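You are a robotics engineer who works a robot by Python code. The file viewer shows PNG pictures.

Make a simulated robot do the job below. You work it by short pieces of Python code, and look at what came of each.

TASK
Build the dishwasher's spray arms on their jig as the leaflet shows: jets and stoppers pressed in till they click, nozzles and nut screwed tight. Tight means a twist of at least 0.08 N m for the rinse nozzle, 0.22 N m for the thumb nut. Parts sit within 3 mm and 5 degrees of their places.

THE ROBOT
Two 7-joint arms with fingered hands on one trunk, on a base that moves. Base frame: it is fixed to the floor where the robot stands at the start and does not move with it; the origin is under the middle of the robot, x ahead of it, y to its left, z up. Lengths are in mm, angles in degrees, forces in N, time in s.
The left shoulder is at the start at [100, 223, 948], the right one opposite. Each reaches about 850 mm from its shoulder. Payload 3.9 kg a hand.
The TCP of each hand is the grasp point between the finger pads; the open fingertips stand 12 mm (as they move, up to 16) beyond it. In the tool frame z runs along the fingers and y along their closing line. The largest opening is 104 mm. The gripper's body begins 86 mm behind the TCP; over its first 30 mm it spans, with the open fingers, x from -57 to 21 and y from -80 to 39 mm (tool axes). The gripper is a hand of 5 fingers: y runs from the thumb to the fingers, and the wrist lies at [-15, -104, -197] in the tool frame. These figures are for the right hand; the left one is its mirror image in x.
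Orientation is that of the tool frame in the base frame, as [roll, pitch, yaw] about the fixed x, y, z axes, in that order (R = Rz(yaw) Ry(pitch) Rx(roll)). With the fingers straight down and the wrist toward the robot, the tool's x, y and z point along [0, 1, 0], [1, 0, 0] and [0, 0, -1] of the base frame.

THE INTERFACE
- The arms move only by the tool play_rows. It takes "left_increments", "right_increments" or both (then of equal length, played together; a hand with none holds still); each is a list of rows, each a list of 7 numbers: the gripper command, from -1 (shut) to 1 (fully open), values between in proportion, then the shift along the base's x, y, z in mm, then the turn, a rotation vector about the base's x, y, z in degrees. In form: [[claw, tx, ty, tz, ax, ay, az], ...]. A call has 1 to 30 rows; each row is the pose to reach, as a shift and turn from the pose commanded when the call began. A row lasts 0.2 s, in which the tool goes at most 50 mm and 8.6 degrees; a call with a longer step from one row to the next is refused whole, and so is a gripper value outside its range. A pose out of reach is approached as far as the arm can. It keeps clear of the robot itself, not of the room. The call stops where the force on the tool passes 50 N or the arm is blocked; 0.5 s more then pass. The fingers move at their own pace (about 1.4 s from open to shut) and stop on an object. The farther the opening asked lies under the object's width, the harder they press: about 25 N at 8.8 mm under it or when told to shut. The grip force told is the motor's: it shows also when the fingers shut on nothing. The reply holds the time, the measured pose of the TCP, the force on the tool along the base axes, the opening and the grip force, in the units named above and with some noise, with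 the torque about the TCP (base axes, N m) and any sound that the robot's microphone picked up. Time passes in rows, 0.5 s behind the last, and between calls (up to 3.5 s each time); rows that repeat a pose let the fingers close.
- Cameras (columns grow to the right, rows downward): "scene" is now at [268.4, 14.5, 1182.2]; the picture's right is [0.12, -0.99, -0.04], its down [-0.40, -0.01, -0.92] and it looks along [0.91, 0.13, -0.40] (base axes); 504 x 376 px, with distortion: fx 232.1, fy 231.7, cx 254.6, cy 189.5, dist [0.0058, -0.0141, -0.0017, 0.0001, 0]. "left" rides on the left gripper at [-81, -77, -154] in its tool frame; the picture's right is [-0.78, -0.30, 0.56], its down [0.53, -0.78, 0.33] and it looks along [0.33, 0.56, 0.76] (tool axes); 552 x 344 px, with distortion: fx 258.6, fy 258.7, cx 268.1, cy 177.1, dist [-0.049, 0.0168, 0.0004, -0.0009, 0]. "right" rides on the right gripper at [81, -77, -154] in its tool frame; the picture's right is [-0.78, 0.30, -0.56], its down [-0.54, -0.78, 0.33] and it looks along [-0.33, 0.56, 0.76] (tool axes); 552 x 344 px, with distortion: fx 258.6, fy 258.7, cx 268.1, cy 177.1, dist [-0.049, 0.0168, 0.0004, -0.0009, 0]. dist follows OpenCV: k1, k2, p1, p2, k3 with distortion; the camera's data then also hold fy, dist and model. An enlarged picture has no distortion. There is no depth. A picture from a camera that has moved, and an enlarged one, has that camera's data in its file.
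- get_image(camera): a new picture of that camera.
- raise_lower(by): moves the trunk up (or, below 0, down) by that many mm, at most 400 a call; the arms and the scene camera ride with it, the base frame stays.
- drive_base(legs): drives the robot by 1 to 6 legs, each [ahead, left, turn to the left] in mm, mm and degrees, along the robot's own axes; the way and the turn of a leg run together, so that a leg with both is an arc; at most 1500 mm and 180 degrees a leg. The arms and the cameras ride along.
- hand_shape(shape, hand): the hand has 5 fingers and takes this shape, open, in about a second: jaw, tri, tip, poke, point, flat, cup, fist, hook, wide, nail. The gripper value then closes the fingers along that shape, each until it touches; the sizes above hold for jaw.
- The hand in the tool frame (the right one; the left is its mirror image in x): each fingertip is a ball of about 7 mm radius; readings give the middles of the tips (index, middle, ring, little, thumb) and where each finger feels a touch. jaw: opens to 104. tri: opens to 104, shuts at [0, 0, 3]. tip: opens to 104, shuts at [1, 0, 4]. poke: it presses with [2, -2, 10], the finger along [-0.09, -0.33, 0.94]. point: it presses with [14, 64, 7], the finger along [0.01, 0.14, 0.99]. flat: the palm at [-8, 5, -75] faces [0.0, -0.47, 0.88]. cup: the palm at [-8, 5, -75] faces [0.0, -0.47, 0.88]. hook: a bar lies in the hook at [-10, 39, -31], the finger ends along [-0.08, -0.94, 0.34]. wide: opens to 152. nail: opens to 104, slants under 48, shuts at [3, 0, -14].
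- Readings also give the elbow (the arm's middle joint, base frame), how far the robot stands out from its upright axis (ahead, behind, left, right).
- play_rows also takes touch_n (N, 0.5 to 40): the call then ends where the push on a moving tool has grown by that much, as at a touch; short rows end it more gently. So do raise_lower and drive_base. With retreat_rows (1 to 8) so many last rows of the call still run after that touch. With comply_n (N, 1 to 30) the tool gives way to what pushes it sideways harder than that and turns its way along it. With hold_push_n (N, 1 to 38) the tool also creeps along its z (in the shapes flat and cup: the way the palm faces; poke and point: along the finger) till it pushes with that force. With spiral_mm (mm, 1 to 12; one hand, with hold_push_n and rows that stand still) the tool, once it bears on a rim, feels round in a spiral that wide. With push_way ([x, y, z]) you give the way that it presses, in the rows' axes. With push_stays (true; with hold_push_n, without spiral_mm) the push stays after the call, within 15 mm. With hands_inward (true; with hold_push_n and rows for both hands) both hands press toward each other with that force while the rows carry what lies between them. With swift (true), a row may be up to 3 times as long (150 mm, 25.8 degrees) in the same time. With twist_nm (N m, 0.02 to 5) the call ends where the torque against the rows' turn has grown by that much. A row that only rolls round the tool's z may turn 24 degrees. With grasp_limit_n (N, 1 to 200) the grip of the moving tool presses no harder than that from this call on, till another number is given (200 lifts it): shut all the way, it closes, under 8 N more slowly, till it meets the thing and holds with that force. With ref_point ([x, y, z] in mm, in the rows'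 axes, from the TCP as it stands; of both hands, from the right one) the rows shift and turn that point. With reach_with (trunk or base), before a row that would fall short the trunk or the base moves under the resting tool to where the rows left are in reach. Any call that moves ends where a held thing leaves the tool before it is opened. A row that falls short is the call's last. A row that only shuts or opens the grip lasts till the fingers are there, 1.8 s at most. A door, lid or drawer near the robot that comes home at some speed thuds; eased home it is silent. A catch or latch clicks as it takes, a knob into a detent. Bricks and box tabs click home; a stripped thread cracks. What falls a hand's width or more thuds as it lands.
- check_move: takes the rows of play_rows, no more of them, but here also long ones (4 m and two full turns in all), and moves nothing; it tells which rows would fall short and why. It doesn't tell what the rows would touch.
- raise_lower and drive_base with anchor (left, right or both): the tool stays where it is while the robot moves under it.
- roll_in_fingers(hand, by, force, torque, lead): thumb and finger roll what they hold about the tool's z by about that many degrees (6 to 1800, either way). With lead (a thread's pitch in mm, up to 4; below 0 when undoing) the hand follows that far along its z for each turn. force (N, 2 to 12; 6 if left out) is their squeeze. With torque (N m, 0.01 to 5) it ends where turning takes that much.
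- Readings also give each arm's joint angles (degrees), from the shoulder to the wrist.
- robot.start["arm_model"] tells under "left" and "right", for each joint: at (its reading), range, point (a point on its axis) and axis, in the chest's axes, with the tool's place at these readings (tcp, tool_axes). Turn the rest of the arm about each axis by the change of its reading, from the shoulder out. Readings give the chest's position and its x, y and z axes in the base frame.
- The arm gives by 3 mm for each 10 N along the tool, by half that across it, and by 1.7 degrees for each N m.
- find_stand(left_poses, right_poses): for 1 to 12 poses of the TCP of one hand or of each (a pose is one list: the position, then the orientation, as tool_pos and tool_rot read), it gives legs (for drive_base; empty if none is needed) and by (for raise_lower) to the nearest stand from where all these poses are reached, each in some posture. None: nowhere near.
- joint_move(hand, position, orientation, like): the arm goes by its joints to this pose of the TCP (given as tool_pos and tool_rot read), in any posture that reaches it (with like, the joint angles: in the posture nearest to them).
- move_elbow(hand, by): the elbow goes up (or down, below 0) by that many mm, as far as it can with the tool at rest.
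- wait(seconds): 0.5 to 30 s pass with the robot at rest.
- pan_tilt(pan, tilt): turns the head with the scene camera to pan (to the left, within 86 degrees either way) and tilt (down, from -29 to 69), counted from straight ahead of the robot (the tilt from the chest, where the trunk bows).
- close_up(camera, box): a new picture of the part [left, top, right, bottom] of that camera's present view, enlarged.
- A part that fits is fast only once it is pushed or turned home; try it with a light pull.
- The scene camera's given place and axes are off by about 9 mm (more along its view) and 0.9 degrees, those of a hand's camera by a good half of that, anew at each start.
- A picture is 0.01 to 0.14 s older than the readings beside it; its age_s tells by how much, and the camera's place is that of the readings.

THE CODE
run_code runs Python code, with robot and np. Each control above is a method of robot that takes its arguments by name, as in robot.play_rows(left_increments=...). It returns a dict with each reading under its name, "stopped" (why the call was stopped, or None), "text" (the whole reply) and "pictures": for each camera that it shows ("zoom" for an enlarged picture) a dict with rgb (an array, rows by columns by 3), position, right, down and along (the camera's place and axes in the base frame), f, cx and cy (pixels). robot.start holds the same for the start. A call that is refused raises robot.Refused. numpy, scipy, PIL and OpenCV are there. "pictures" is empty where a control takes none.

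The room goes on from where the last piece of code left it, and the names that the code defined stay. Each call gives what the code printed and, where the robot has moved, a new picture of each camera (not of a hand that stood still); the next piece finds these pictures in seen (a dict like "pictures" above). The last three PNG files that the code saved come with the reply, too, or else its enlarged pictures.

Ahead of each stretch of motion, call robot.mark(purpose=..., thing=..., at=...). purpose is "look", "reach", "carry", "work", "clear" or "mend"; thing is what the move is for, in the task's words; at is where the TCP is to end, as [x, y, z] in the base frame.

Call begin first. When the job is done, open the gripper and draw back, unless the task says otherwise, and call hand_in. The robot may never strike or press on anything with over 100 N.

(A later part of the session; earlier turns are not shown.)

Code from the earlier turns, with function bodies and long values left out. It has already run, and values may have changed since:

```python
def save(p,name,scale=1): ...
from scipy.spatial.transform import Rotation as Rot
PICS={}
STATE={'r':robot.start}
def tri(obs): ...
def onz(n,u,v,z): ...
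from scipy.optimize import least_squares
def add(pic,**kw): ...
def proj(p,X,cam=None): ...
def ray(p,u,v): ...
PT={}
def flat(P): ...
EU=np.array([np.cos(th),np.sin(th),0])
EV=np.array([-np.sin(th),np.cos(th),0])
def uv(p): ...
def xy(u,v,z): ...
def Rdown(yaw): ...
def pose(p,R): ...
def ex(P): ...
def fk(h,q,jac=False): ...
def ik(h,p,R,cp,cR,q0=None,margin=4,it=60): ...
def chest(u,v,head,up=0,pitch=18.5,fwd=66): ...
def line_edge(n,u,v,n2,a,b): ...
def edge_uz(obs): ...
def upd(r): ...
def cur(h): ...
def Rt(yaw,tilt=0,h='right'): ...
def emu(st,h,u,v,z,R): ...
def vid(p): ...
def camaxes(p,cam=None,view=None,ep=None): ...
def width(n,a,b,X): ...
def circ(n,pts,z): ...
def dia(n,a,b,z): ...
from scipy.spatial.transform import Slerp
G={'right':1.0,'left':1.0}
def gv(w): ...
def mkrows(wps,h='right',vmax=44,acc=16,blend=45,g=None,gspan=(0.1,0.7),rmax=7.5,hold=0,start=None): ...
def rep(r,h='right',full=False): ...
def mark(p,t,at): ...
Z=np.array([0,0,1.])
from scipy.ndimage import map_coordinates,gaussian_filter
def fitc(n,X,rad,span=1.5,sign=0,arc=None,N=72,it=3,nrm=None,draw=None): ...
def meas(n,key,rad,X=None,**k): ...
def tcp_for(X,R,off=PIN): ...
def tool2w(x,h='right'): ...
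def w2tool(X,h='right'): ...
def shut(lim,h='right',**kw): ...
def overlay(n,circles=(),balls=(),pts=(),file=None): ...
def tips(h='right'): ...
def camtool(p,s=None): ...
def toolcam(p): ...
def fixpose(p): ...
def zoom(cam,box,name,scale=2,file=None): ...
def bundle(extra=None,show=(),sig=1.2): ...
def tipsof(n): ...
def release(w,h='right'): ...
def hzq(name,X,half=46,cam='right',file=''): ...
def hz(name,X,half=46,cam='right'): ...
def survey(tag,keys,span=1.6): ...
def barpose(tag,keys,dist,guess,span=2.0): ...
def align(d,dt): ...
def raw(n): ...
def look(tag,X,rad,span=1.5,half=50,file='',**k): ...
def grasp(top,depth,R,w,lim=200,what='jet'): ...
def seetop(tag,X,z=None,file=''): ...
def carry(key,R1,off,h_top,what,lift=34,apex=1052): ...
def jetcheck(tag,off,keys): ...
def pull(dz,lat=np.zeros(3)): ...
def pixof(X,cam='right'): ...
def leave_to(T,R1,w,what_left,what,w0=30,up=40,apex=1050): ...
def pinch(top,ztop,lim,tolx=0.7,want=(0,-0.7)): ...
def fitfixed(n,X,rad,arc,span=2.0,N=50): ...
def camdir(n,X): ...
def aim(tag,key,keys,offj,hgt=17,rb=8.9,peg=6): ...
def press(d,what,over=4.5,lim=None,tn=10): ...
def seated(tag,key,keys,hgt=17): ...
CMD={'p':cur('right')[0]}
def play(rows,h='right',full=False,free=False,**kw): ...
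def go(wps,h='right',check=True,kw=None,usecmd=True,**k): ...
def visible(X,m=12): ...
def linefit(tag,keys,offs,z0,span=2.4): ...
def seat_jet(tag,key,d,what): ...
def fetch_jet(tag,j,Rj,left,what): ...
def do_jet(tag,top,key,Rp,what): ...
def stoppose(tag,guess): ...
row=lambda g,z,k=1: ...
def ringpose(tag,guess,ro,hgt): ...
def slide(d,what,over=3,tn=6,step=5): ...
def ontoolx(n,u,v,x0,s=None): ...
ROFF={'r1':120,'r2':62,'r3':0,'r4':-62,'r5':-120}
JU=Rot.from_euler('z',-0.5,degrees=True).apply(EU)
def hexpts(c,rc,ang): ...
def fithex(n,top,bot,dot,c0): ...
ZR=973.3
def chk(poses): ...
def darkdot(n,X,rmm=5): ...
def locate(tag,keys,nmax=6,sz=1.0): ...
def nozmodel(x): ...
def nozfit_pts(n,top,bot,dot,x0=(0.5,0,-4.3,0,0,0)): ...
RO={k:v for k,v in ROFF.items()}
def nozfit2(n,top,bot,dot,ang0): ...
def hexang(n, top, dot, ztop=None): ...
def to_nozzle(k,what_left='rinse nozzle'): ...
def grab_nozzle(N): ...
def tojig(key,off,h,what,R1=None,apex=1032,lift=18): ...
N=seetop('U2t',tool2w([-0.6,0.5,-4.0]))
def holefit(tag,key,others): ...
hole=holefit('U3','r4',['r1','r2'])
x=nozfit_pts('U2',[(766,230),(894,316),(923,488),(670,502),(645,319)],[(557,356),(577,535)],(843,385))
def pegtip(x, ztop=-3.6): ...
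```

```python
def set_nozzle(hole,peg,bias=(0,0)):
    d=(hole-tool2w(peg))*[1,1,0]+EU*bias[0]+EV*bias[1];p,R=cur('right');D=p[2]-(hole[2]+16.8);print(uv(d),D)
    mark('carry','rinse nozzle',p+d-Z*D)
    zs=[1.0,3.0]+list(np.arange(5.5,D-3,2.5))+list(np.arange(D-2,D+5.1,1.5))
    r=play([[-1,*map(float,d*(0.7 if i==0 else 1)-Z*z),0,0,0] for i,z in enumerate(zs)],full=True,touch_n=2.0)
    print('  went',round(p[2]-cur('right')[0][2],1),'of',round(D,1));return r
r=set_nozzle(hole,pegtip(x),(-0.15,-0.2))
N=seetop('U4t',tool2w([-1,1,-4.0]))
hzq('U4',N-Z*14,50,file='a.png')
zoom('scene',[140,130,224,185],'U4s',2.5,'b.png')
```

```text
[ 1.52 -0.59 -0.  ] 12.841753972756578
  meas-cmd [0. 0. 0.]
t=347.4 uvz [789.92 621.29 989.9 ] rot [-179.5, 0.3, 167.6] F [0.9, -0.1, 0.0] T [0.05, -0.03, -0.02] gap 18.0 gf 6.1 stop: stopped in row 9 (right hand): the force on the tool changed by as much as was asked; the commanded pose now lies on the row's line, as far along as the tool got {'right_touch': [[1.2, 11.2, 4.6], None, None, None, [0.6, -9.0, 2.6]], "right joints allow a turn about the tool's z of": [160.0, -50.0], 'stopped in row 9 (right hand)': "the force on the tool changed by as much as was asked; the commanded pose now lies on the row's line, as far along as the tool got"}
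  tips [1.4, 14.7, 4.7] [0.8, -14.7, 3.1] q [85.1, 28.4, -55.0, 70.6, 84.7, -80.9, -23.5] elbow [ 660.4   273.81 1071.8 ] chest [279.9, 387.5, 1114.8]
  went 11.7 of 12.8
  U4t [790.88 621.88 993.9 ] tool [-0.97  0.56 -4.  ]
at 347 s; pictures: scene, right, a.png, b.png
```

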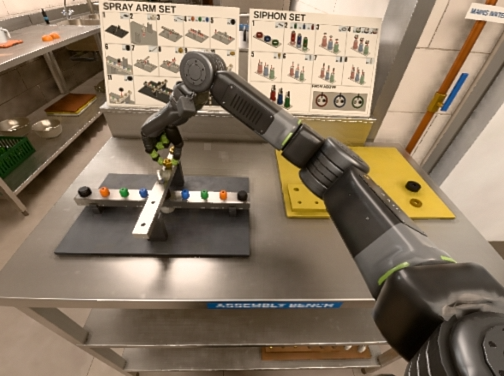

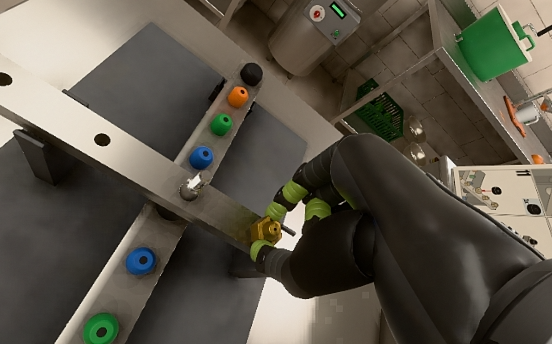

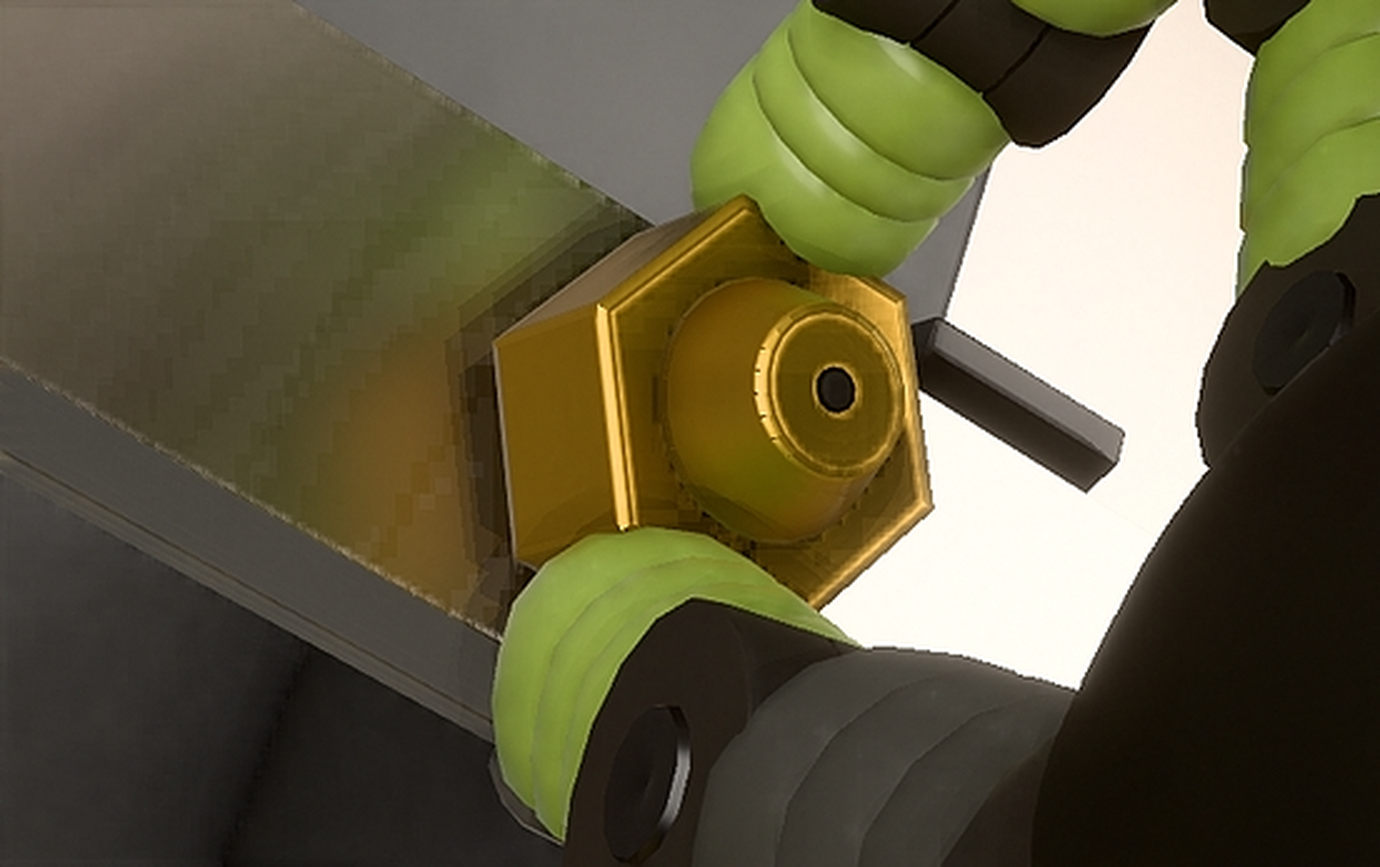

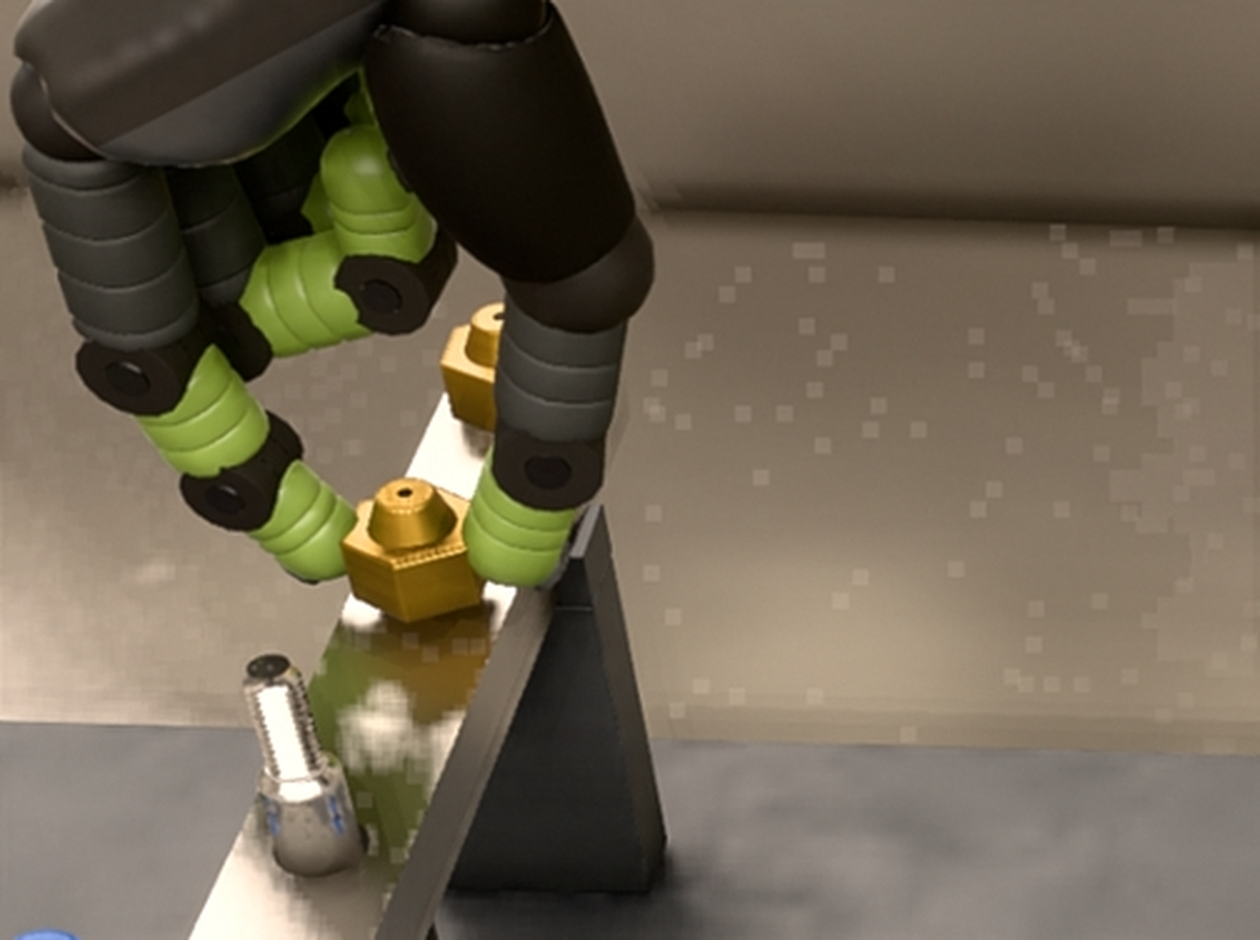

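```python
def topheight(n,holepx,dot):
    A=onz(n,*holepx,973.6);zs=np.linspace(985,1002,171);q=proj(n,A*[1,1,0]+Z*zs[:,None]);i=np.argmin(np.abs(q[:,1]-dot[1]));return round(zs[i]-973.6,1),(q[i]-dot).round(1)
h=topheight('U4s',(429,599),(404,493));print(h)
def roll(by,lead=1.8,torque=0.07,force=7,what='rinse nozzle'):
    p,R=cur('right');mark('work',what,p-Z*lead*by/360)
    r=upd(robot.roll_in_fingers(hand='right',by=by,force=force,lead=lead,**({'torque':torque} if torque else {})));CMD['p']=cur('right')[0];G['right']=gv(STATE['r']['right_finger_gap'])
    rep(r,full=True);return r
if h[0]<22:
    r=roll(840)
    hzq('U5',N-Z*16,50,file='a.png')
    zoom('scene',[140,130,224,185],'U5s',2.5,'b.png')
```

```text
(np.float64(20.9), array([-0.8, -0.2]))
t=389.2 uvz [789.63 620.21 985.1 ] rot [-179.4, 0.2, 167.7] F [0.3, 0.1, 0.0] T [0.0, 0.02, 0.02] gap 26.8 gf 0.1 stop: None {'fingers rolled': 838.0, 'strokes': 21}
  tips [7.5, 17.5, 4.1] [-6.8, -17.1, 2.4] q [84.6, 28.5, -54.9, 71.0, 84.6, -80.6, -23.6] elbow [ 661.28  272.97 1065.2 ] chest [280.1, 387.5, 1114.8]
at 389 s; pictures: scene, right, a.png, b.png
```

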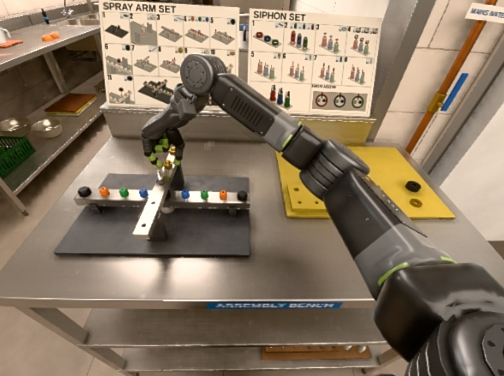

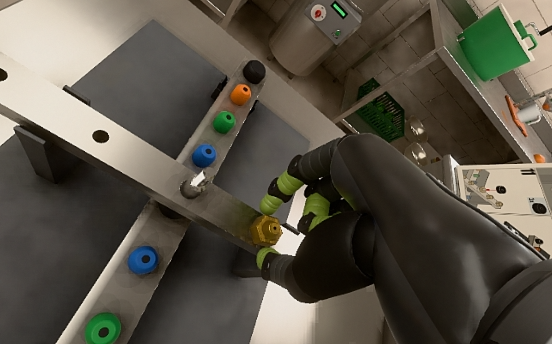

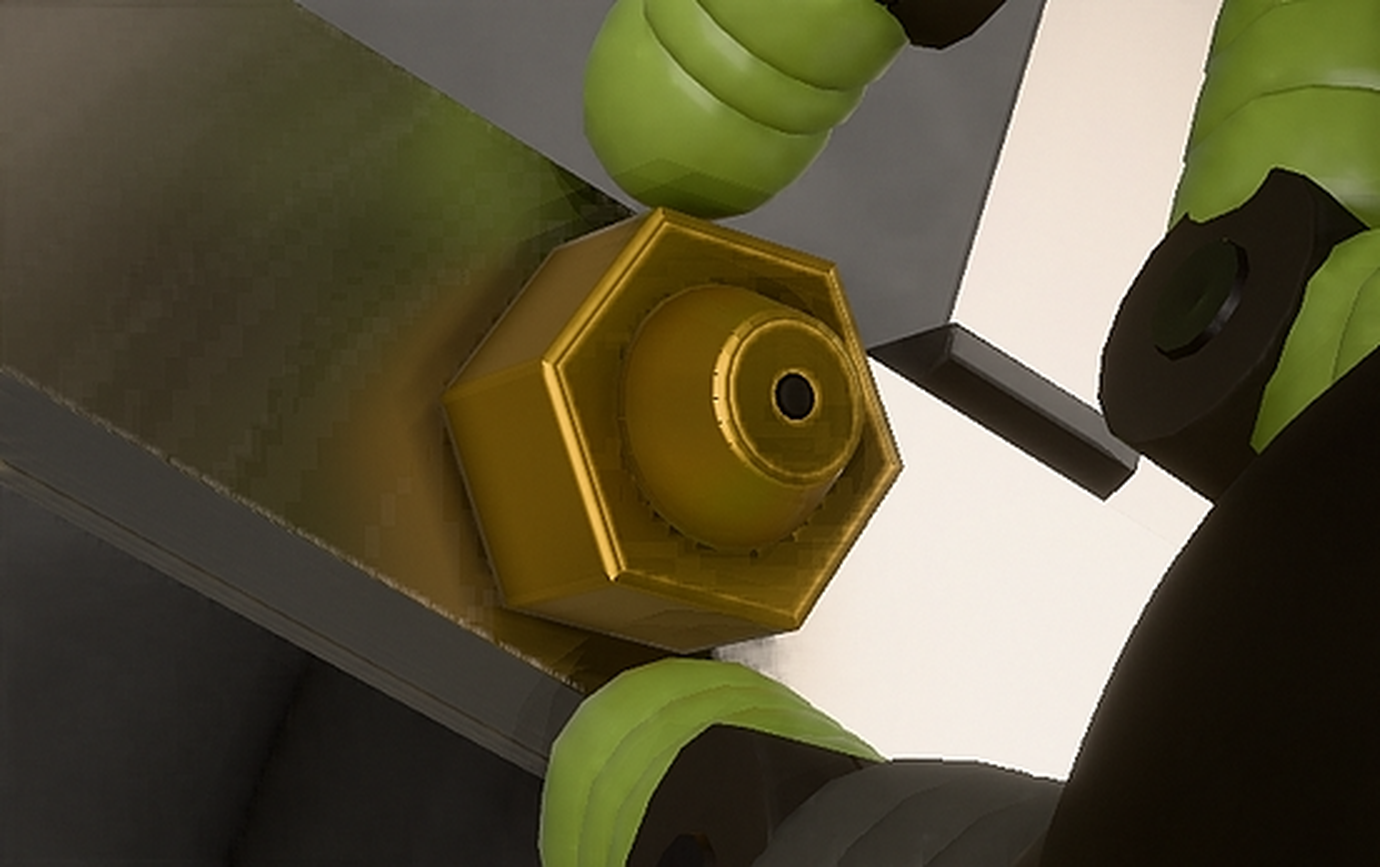

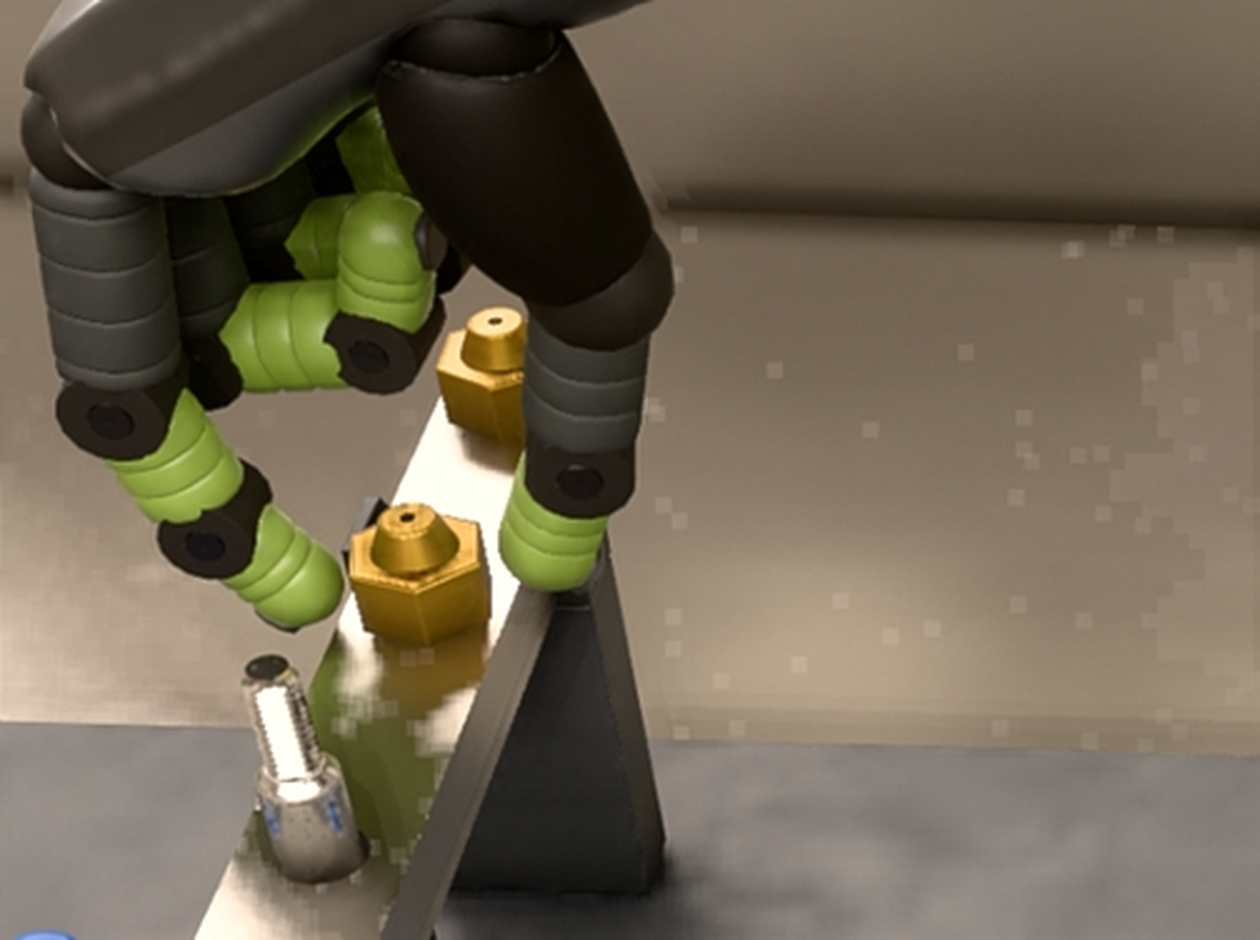

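```python
print(topheight('U5s',(426,604),(407,517)))
a=hexang('U5',[(660,207),(835,263),(903,466),(798,629),(613,581),(543,361)],(794,396))
def autohex(n,N):
    # hex angle from the gradient along the top face's edges
    p=PICS[n];s=p['scale'];img=gaussian_filter(np.asarray(p['rgb'],float),(0.8,0.8,0));gy,gx=np.gradient(img.sum(2));best=[]
    for ang in np.arange(0,60,0.5):
        sc=0
        C=hexpts(N-Z*6,11.35,ang);q=(proj(p,C)+0.5)/s-0.5
        for i in range(6):
            A,Bq=q[i],q[(i+1)%6];t=np.linspace(0.08,0.92,20)[:,None];P=A+(Bq-A)*t;nn=np.array([Bq[1]-A[1],A[0]-Bq[0]]);nn/=np.linalg.norm(nn)
            sc+=max(np.sqrt(np.abs(map_coordinates(gx,[P[:,1]+o*nn[1],P[:,0]+o*nn[0]],order=1)*nn[0]+map_coordinates(gy,[P[:,1]+o*nn[1],P[:,0]+o*nn[0]],order=1)*nn[1])).mean() for o in np.arange(-2,2.1,0.5))
        best.append((sc,ang))
    return max(best)[1]
for n,dot in [('U5',(794,396)),('S18',(793,399)),('S19',(795,401)),('S13',(828,416)),('S15',(792,363))]:print(n,autohex(n,onz(n,*dot,990.8)))
Hh=linefit('U6',['r2','r1'],RO,ZR);print(uv(Hh['r4']),w2tool(onz('U5',794,396,990.3)))
```

```text
(np.float64(17.2), array([-2.3, -0.1]))
U5 [789.13 620.71  13.08  11.41] 1.0
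U5 13.0
S18 2.5
S19 1.0
S13 37.0
S15 2.5
  line shift [ 0.88 -0.45 -0.03] turn 0.0 n 1 res 0.0
[789.28 621.21 973.27] [ 0.17  0.72 -5.21]
at 389 s; pictures: 1228_zoom.png
```

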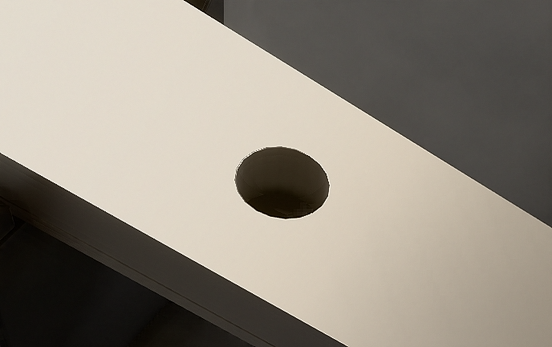

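```python
def yawof(R):
    y=uv(R.apply([0,1,0])+xy(0,0,0));return np.degrees(np.arctan2(y[1],y[0]))
def tighten(tag,Ntop,ang,tq=0.12,amax=60,lim=13,ztool=-5.2,lo=78):
    p,R=cur('right');y0=yawof(R);y1=ang+30
    while y1<lo:y1+=60
    da=y1-y0;R2=Rot.from_euler('z',da,degrees=True)*R;T=tcp_for(Ntop,R2,[-0.5,0,ztool]);d=T-p
    for i in range(3):
        if abs(d[i])<0.35:d[i]=0
    print('  yaw',round(y0,1),'->',round(y1,1),'shift',uv(d));mark('work','rinse nozzle',T)
    n=max(2,int(np.ceil(abs(da)/7)));rows=[[gv(28),*map(float,d*(i+1)/n),0,0,float(da*(i+1)/n)] for i in range(n)]
    rows+=[[-1,*rows[-1][1:]]]*2
    r=play(rows,grasp_limit_n=lim)
    r=play([[-1,0,0,0,0,0,-float(a)] for a in np.arange(2.5,amax+1,2.5)],full=True,twist_nm=tq)
    N=seetop(tag+'t',Ntop);hzq(tag,N-Z*10,50);overlay(tag,balls=tips(),pts=[N],file='a.png');print('  hex',autohex(tag,N),'hand yaw',round(yawof(cur('right')[1]),1));return r,N
print(yawof(cur('right')[1]))
r,N=tighten('U7',onz('U5',794,396,990.3),13.0)
```

```text
89.39790553258989
  yaw 89.4 -> 103.0 shift [-0.64  0.61  0.  ]
  meas-cmd [-0.61  1.48  1.5 ]
t=391.6 uvz [788.39 622.3  986.6 ] rot [-180.0, 0.1, -178.8] F [-0.1, 1.4, 0.0] T [0.0, 0.01, -0.02] gap 15.7 gf 13.1 stop: None {'left_mean force': [0.07, 0.3, -0.01], 'right_mean force': [0.39, 0.25, 0.27], 'right_touch': [[0.4, 10.2, 3.6], None, None, None, [0.3, -10.2, 2.8]], "right joints allow a turn about the tool's z of": [180.0, -40.0]}
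  meas-cmd [0. 0. 0.]
t=394.6 uvz [788.89 622.31 986.6 ] rot [-179.6, -0.1, 162.6] F [0.1, 0.0, -0.8] T [0.0, 0.0, 0.13] gap 14.3 gf 13.1 stop: stopped in row 9 (right hand): the torque grew by the amount asked; the commanded pose is now the measured one {'right_touch': [[0.3, 10.0, 4.4], None, None, None, [-0.4, -10.1, 2.8]], "right joints allow a turn about the tool's z of": [160.0, -50.0], 'stopped in row 9 (right hand)': 'the torque grew by the amount asked; the commanded pose is now the measured one'}
  tips [0.8, 14.0, 3.3] [-2.0, -14.6, 3.0] q [83.9, 28.9, -54.6, 73.2, 81.5, -79.8, -17.4] elbow [ 662.43  271.88 1061.2 ] chest [280.0, 387.6, 1114.8]
  U7t [790.29 622.33 990.3 ] tool [-1.38  0.14 -3.7 ]
  hex 7.5 hand yaw 84.3
at 395 s; pictures: scene, right, a.png
```

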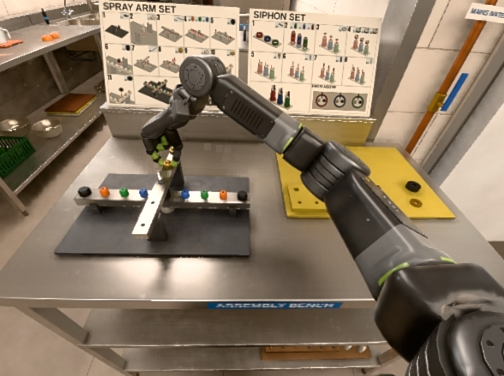

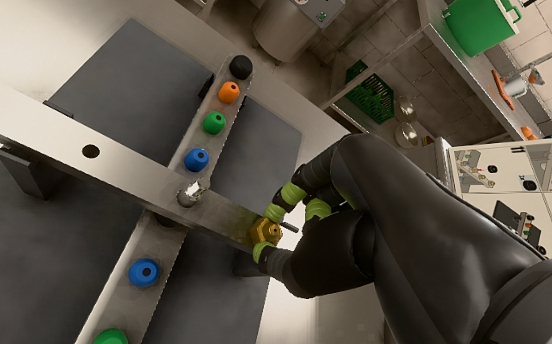

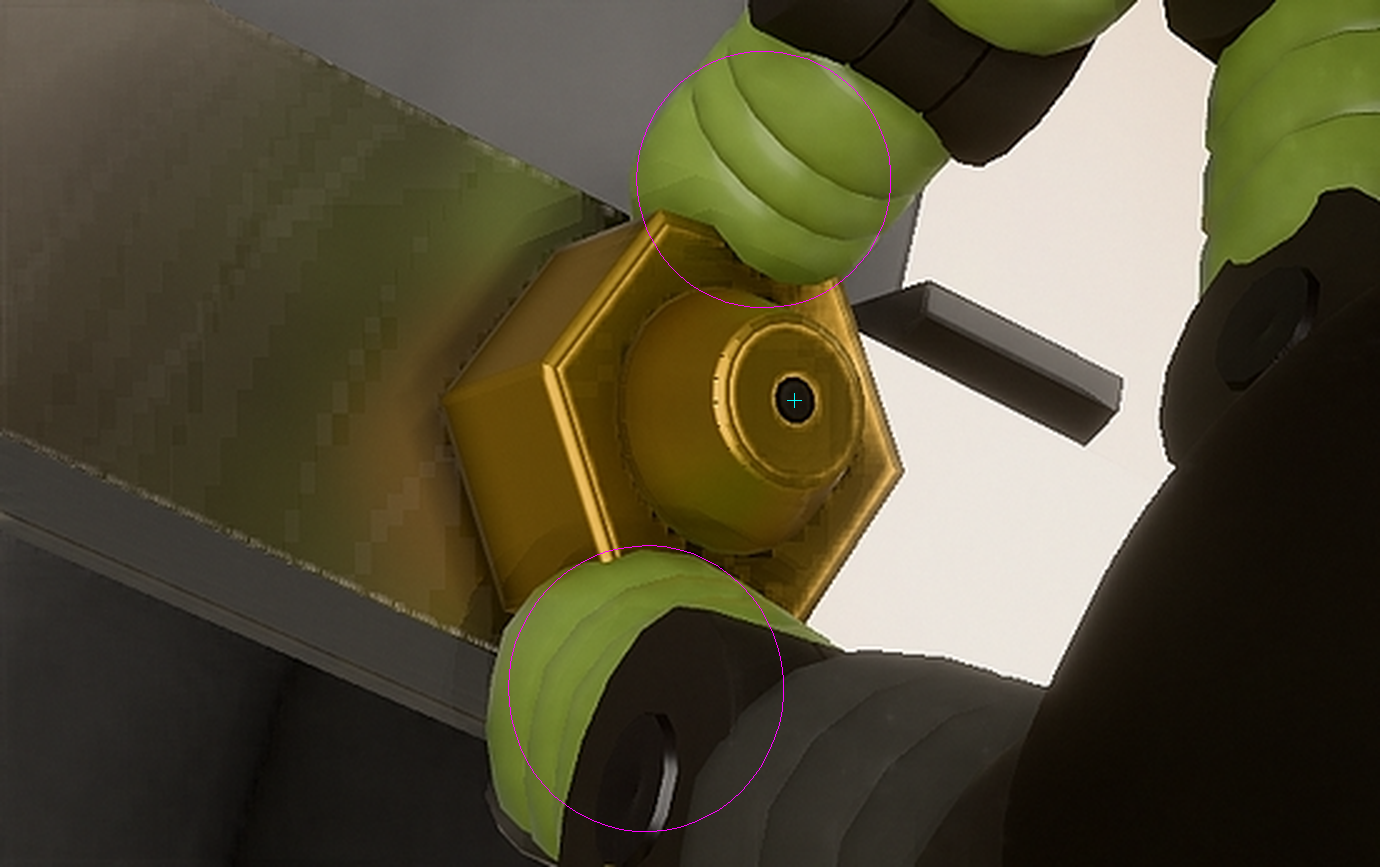

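```python
TS=xy(0.2,-0.3,0)-xy(0,0,0)
N=to_nozzle('n3')
print(autohex('Tn3',N))
```

```text
meas-cmd [-1.29 -1.19 -1.5 ]
t=396.2 uvz [787.61 621.12 985.1 ] rot [-179.6, 0.1, 162.4] F [-0.1, 0.4, -0.7] T [0.01, 0.0, -0.01] gap 30.5 gf 0.1 stop: None {'left_mean force': [0.1, 0.06, 0.0], 'right_mean force': [-0.13, 0.14, 0.32], "right joints allow a turn about the tool's z of": [160.0, -50.0]}
  meas-cmd [ 0.08 -0.99 -2.2 ]
t=400.8 uvz [793.04 111.13 914.1 ] rot [179.6, -0.2, 108.1] F [0.6, -0.3, -0.6] T [0.01, 0.0, 0.02] gap 30.5 gf 0.1 stop: None {'left_mean force': [-0.18, -0.07, -0.13], 'right_mean force': [-0.11, -0.01, 0.05], "right joints allow a turn about the tool's z of": [110.0, -110.0]}
  tips [0.1, 22.8, 4.6] [0.0, -22.8, 2.6] q [62.3, 108.5, -67.3, 101.6, 104.3, -42.4, -9.9] elbow [ 429.22  -50.81 1165.2 ] chest [277.5, 385.0, 1116.4]
  locate [ 0.28 -0.22 -0.13] ['h1', 'h2', 'hj1', 'hj2', 'hj3', 'ub'] res 0.6
  Tn3t [793.22 112.39 918.12] tool [ 1.02  0.81 -4.01]
0.0
at 401 s; pictures: scene, right, a.png
```

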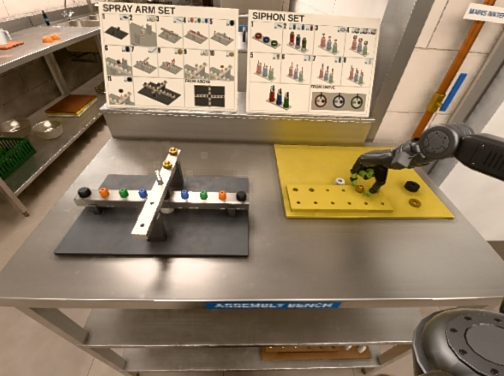

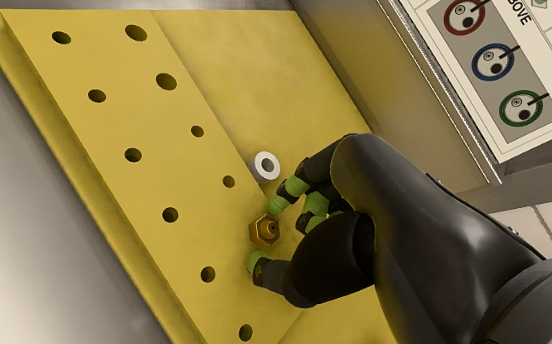

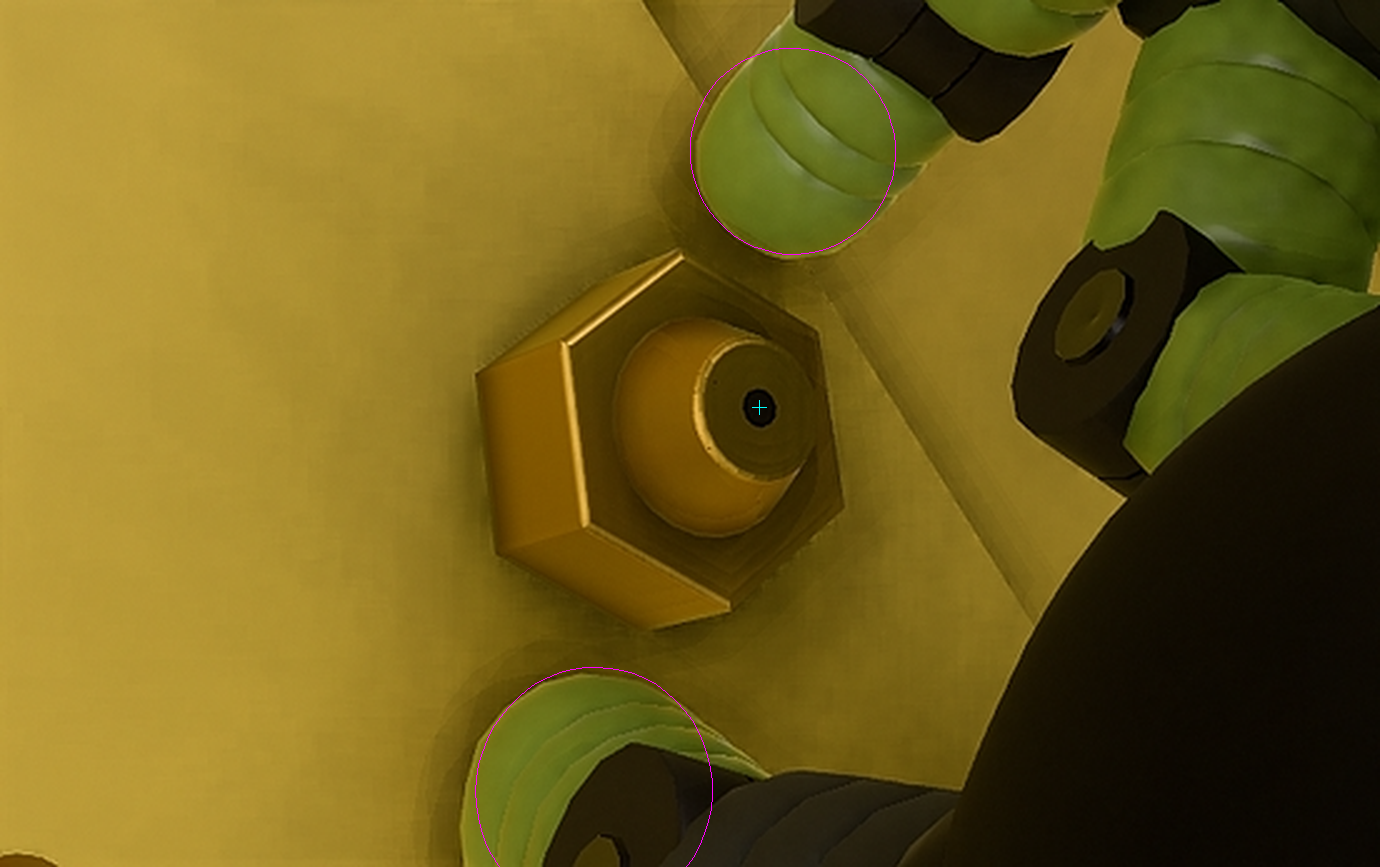

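```python
p,R=cur('right');dl=R.apply([0.6,0.3,0])*[1,1,0];mark('reach','rinse nozzle',p+dl)
r=play([[G['right'],*map(float,dl),0,0,0]]*2+[[-1,*map(float,dl),0,0,0]],full=True,grasp_limit_n=6,hold_push_n=2)
N=seetop('V1t',tool2w([0.3,0,-4.3]))
hzq('V1',N-Z*8,60);overlay('V1',balls=tips(),pts=[N],file='a.png')
```

```text
meas-cmd [0. 0. 0.]
t=402.8 uvz [793.22 111.27 913.8 ] rot [179.5, -0.2, 108.1] F [1.4, -0.8, 2.4] T [0.02, -0.05, 0.0] gap 15.7 gf 6.3 stop: None {'left_mean force': [0.13, 0.23, 0.03], 'right_mean force': [0.77, 0.08, 1.71], 'right_touch': [[2.4, 10.9, 6.1], None, None, None, [-0.1, -11.9, 3.9]], "right joints allow a turn about the tool's z of": [110.0, -110.0]}
  tips [1.2, 13.4, 4.0] [0.2, -15.5, 3.2] q [62.3, 108.5, -67.5, 101.6, 104.3, -42.2, -9.9] elbow [ 429.22  -50.81 1165.2 ] chest [277.4, 385.1, 1116.4]
  V1t [791.75 111.23 918.1 ] tool [ 0.71 -1.25 -4.31]
at 403 s; pictures: scene, right, a.png
```

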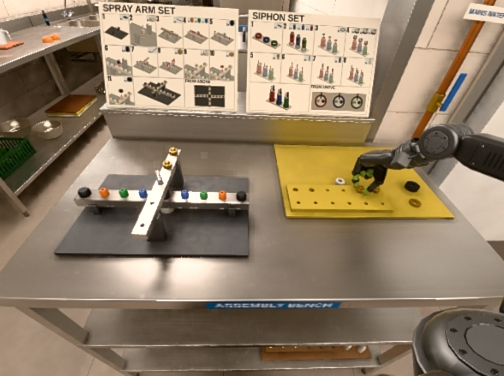

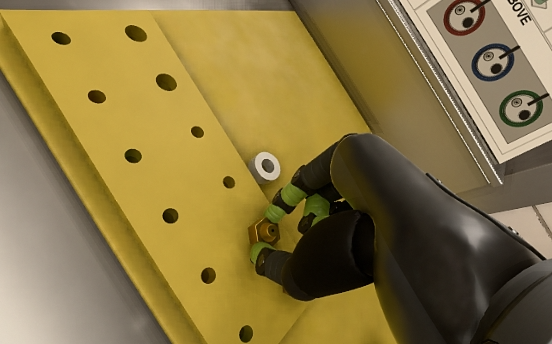

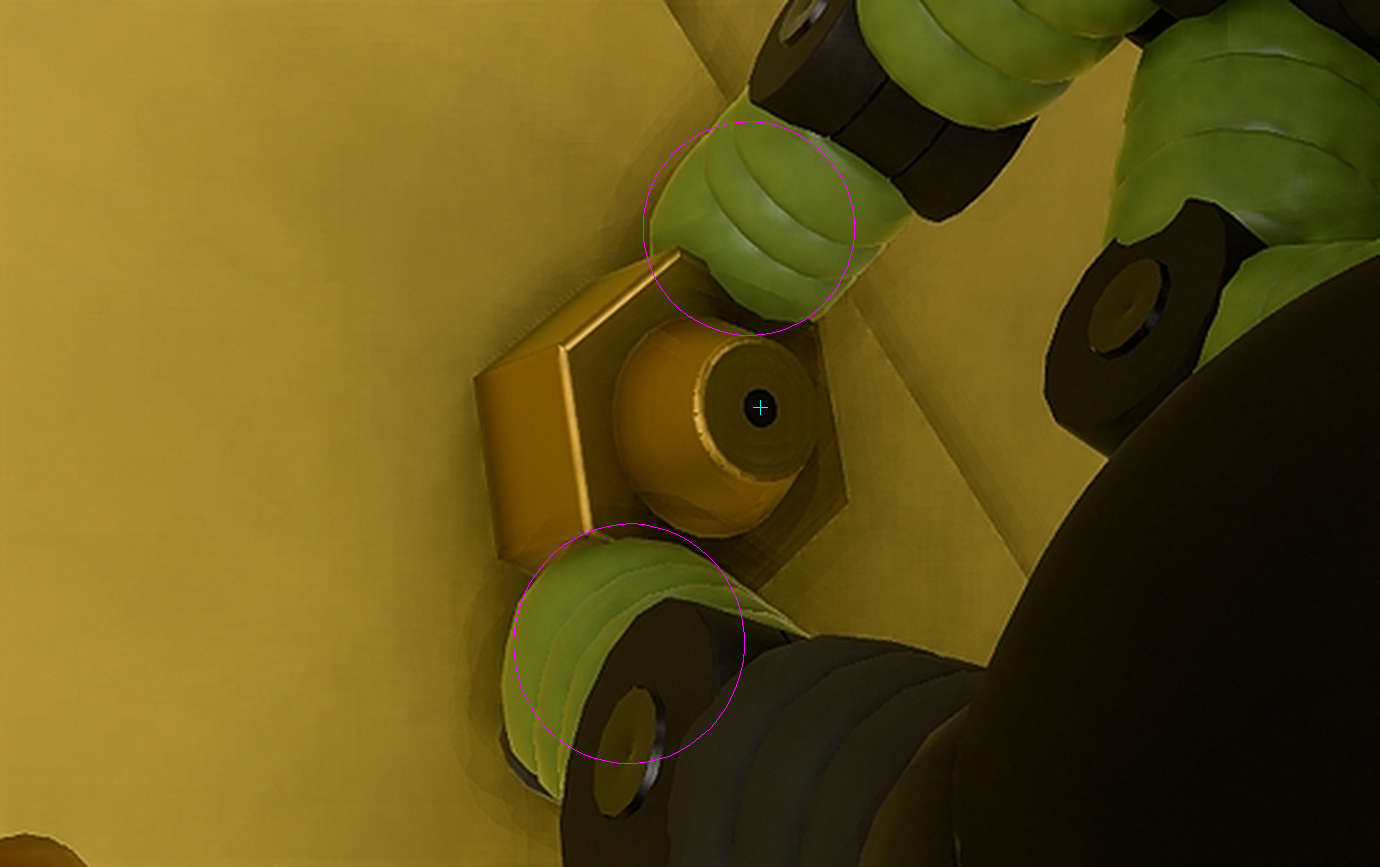

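```python
r=tojig('r2',(0.5,-0.6),32,'rinse nozzle')
N=seetop('V2t',tool2w([0.5,-0.5,-4.0]))
hole=holefit('V3','r2',['r1'])
hzq('V2',N-Z*18,60,file='c.png')
zoom('scene',[115,160,199,215],'V2s',2.5,'b.png')
```

```text
meas-cmd [-0.73  2.04 -1.1 ]
t=407.3 uvz [ 664.18  625.38 1004.2 ] rot [-179.7, 0.0, 168.0] F [-0.1, -1.3, -0.3] T [0.0, -0.01, 0.0] gap 15.6 gf 6.4 stop: None {'left_mean force': [0.01, -0.28, -0.18], 'right_mean force': [-0.07, -0.12, -0.21], 'right_touch': [[0.9, 8.6, 3.6], None, None, None, [0.7, -11.1, 3.0]], "right joints allow a turn about the tool's z of": [190.0, -140.0]}
  tips [1.2, 13.4, 4.0] [1.3, -17.3, 3.0] q [82.6, 31.8, -54.9, 98.8, 82.1, -82.6, 0.4] elbow [ 662.24  256.52 1061.5 ] chest [278.9, 388.4, 1114.7]
  V2t [ 663.05  624.13 1008.2 ] tool [ 1.12 -1.27 -4.  ]
   r1 [607.26 625.7  973.3 ] 4.37
  shift [0.82 1.4  0.15] turn -0.47 res 0.0
  pred [665.23 624.65 973.45] arc [664.91 624.18 973.45] 0.02
  shift [ 0.91  0.78 -0.75] turn -0.93 res 0.2
  hole [665.33 624.53 972.55]
at 407 s; pictures: scene, right, a.png, c.png, b.png
```

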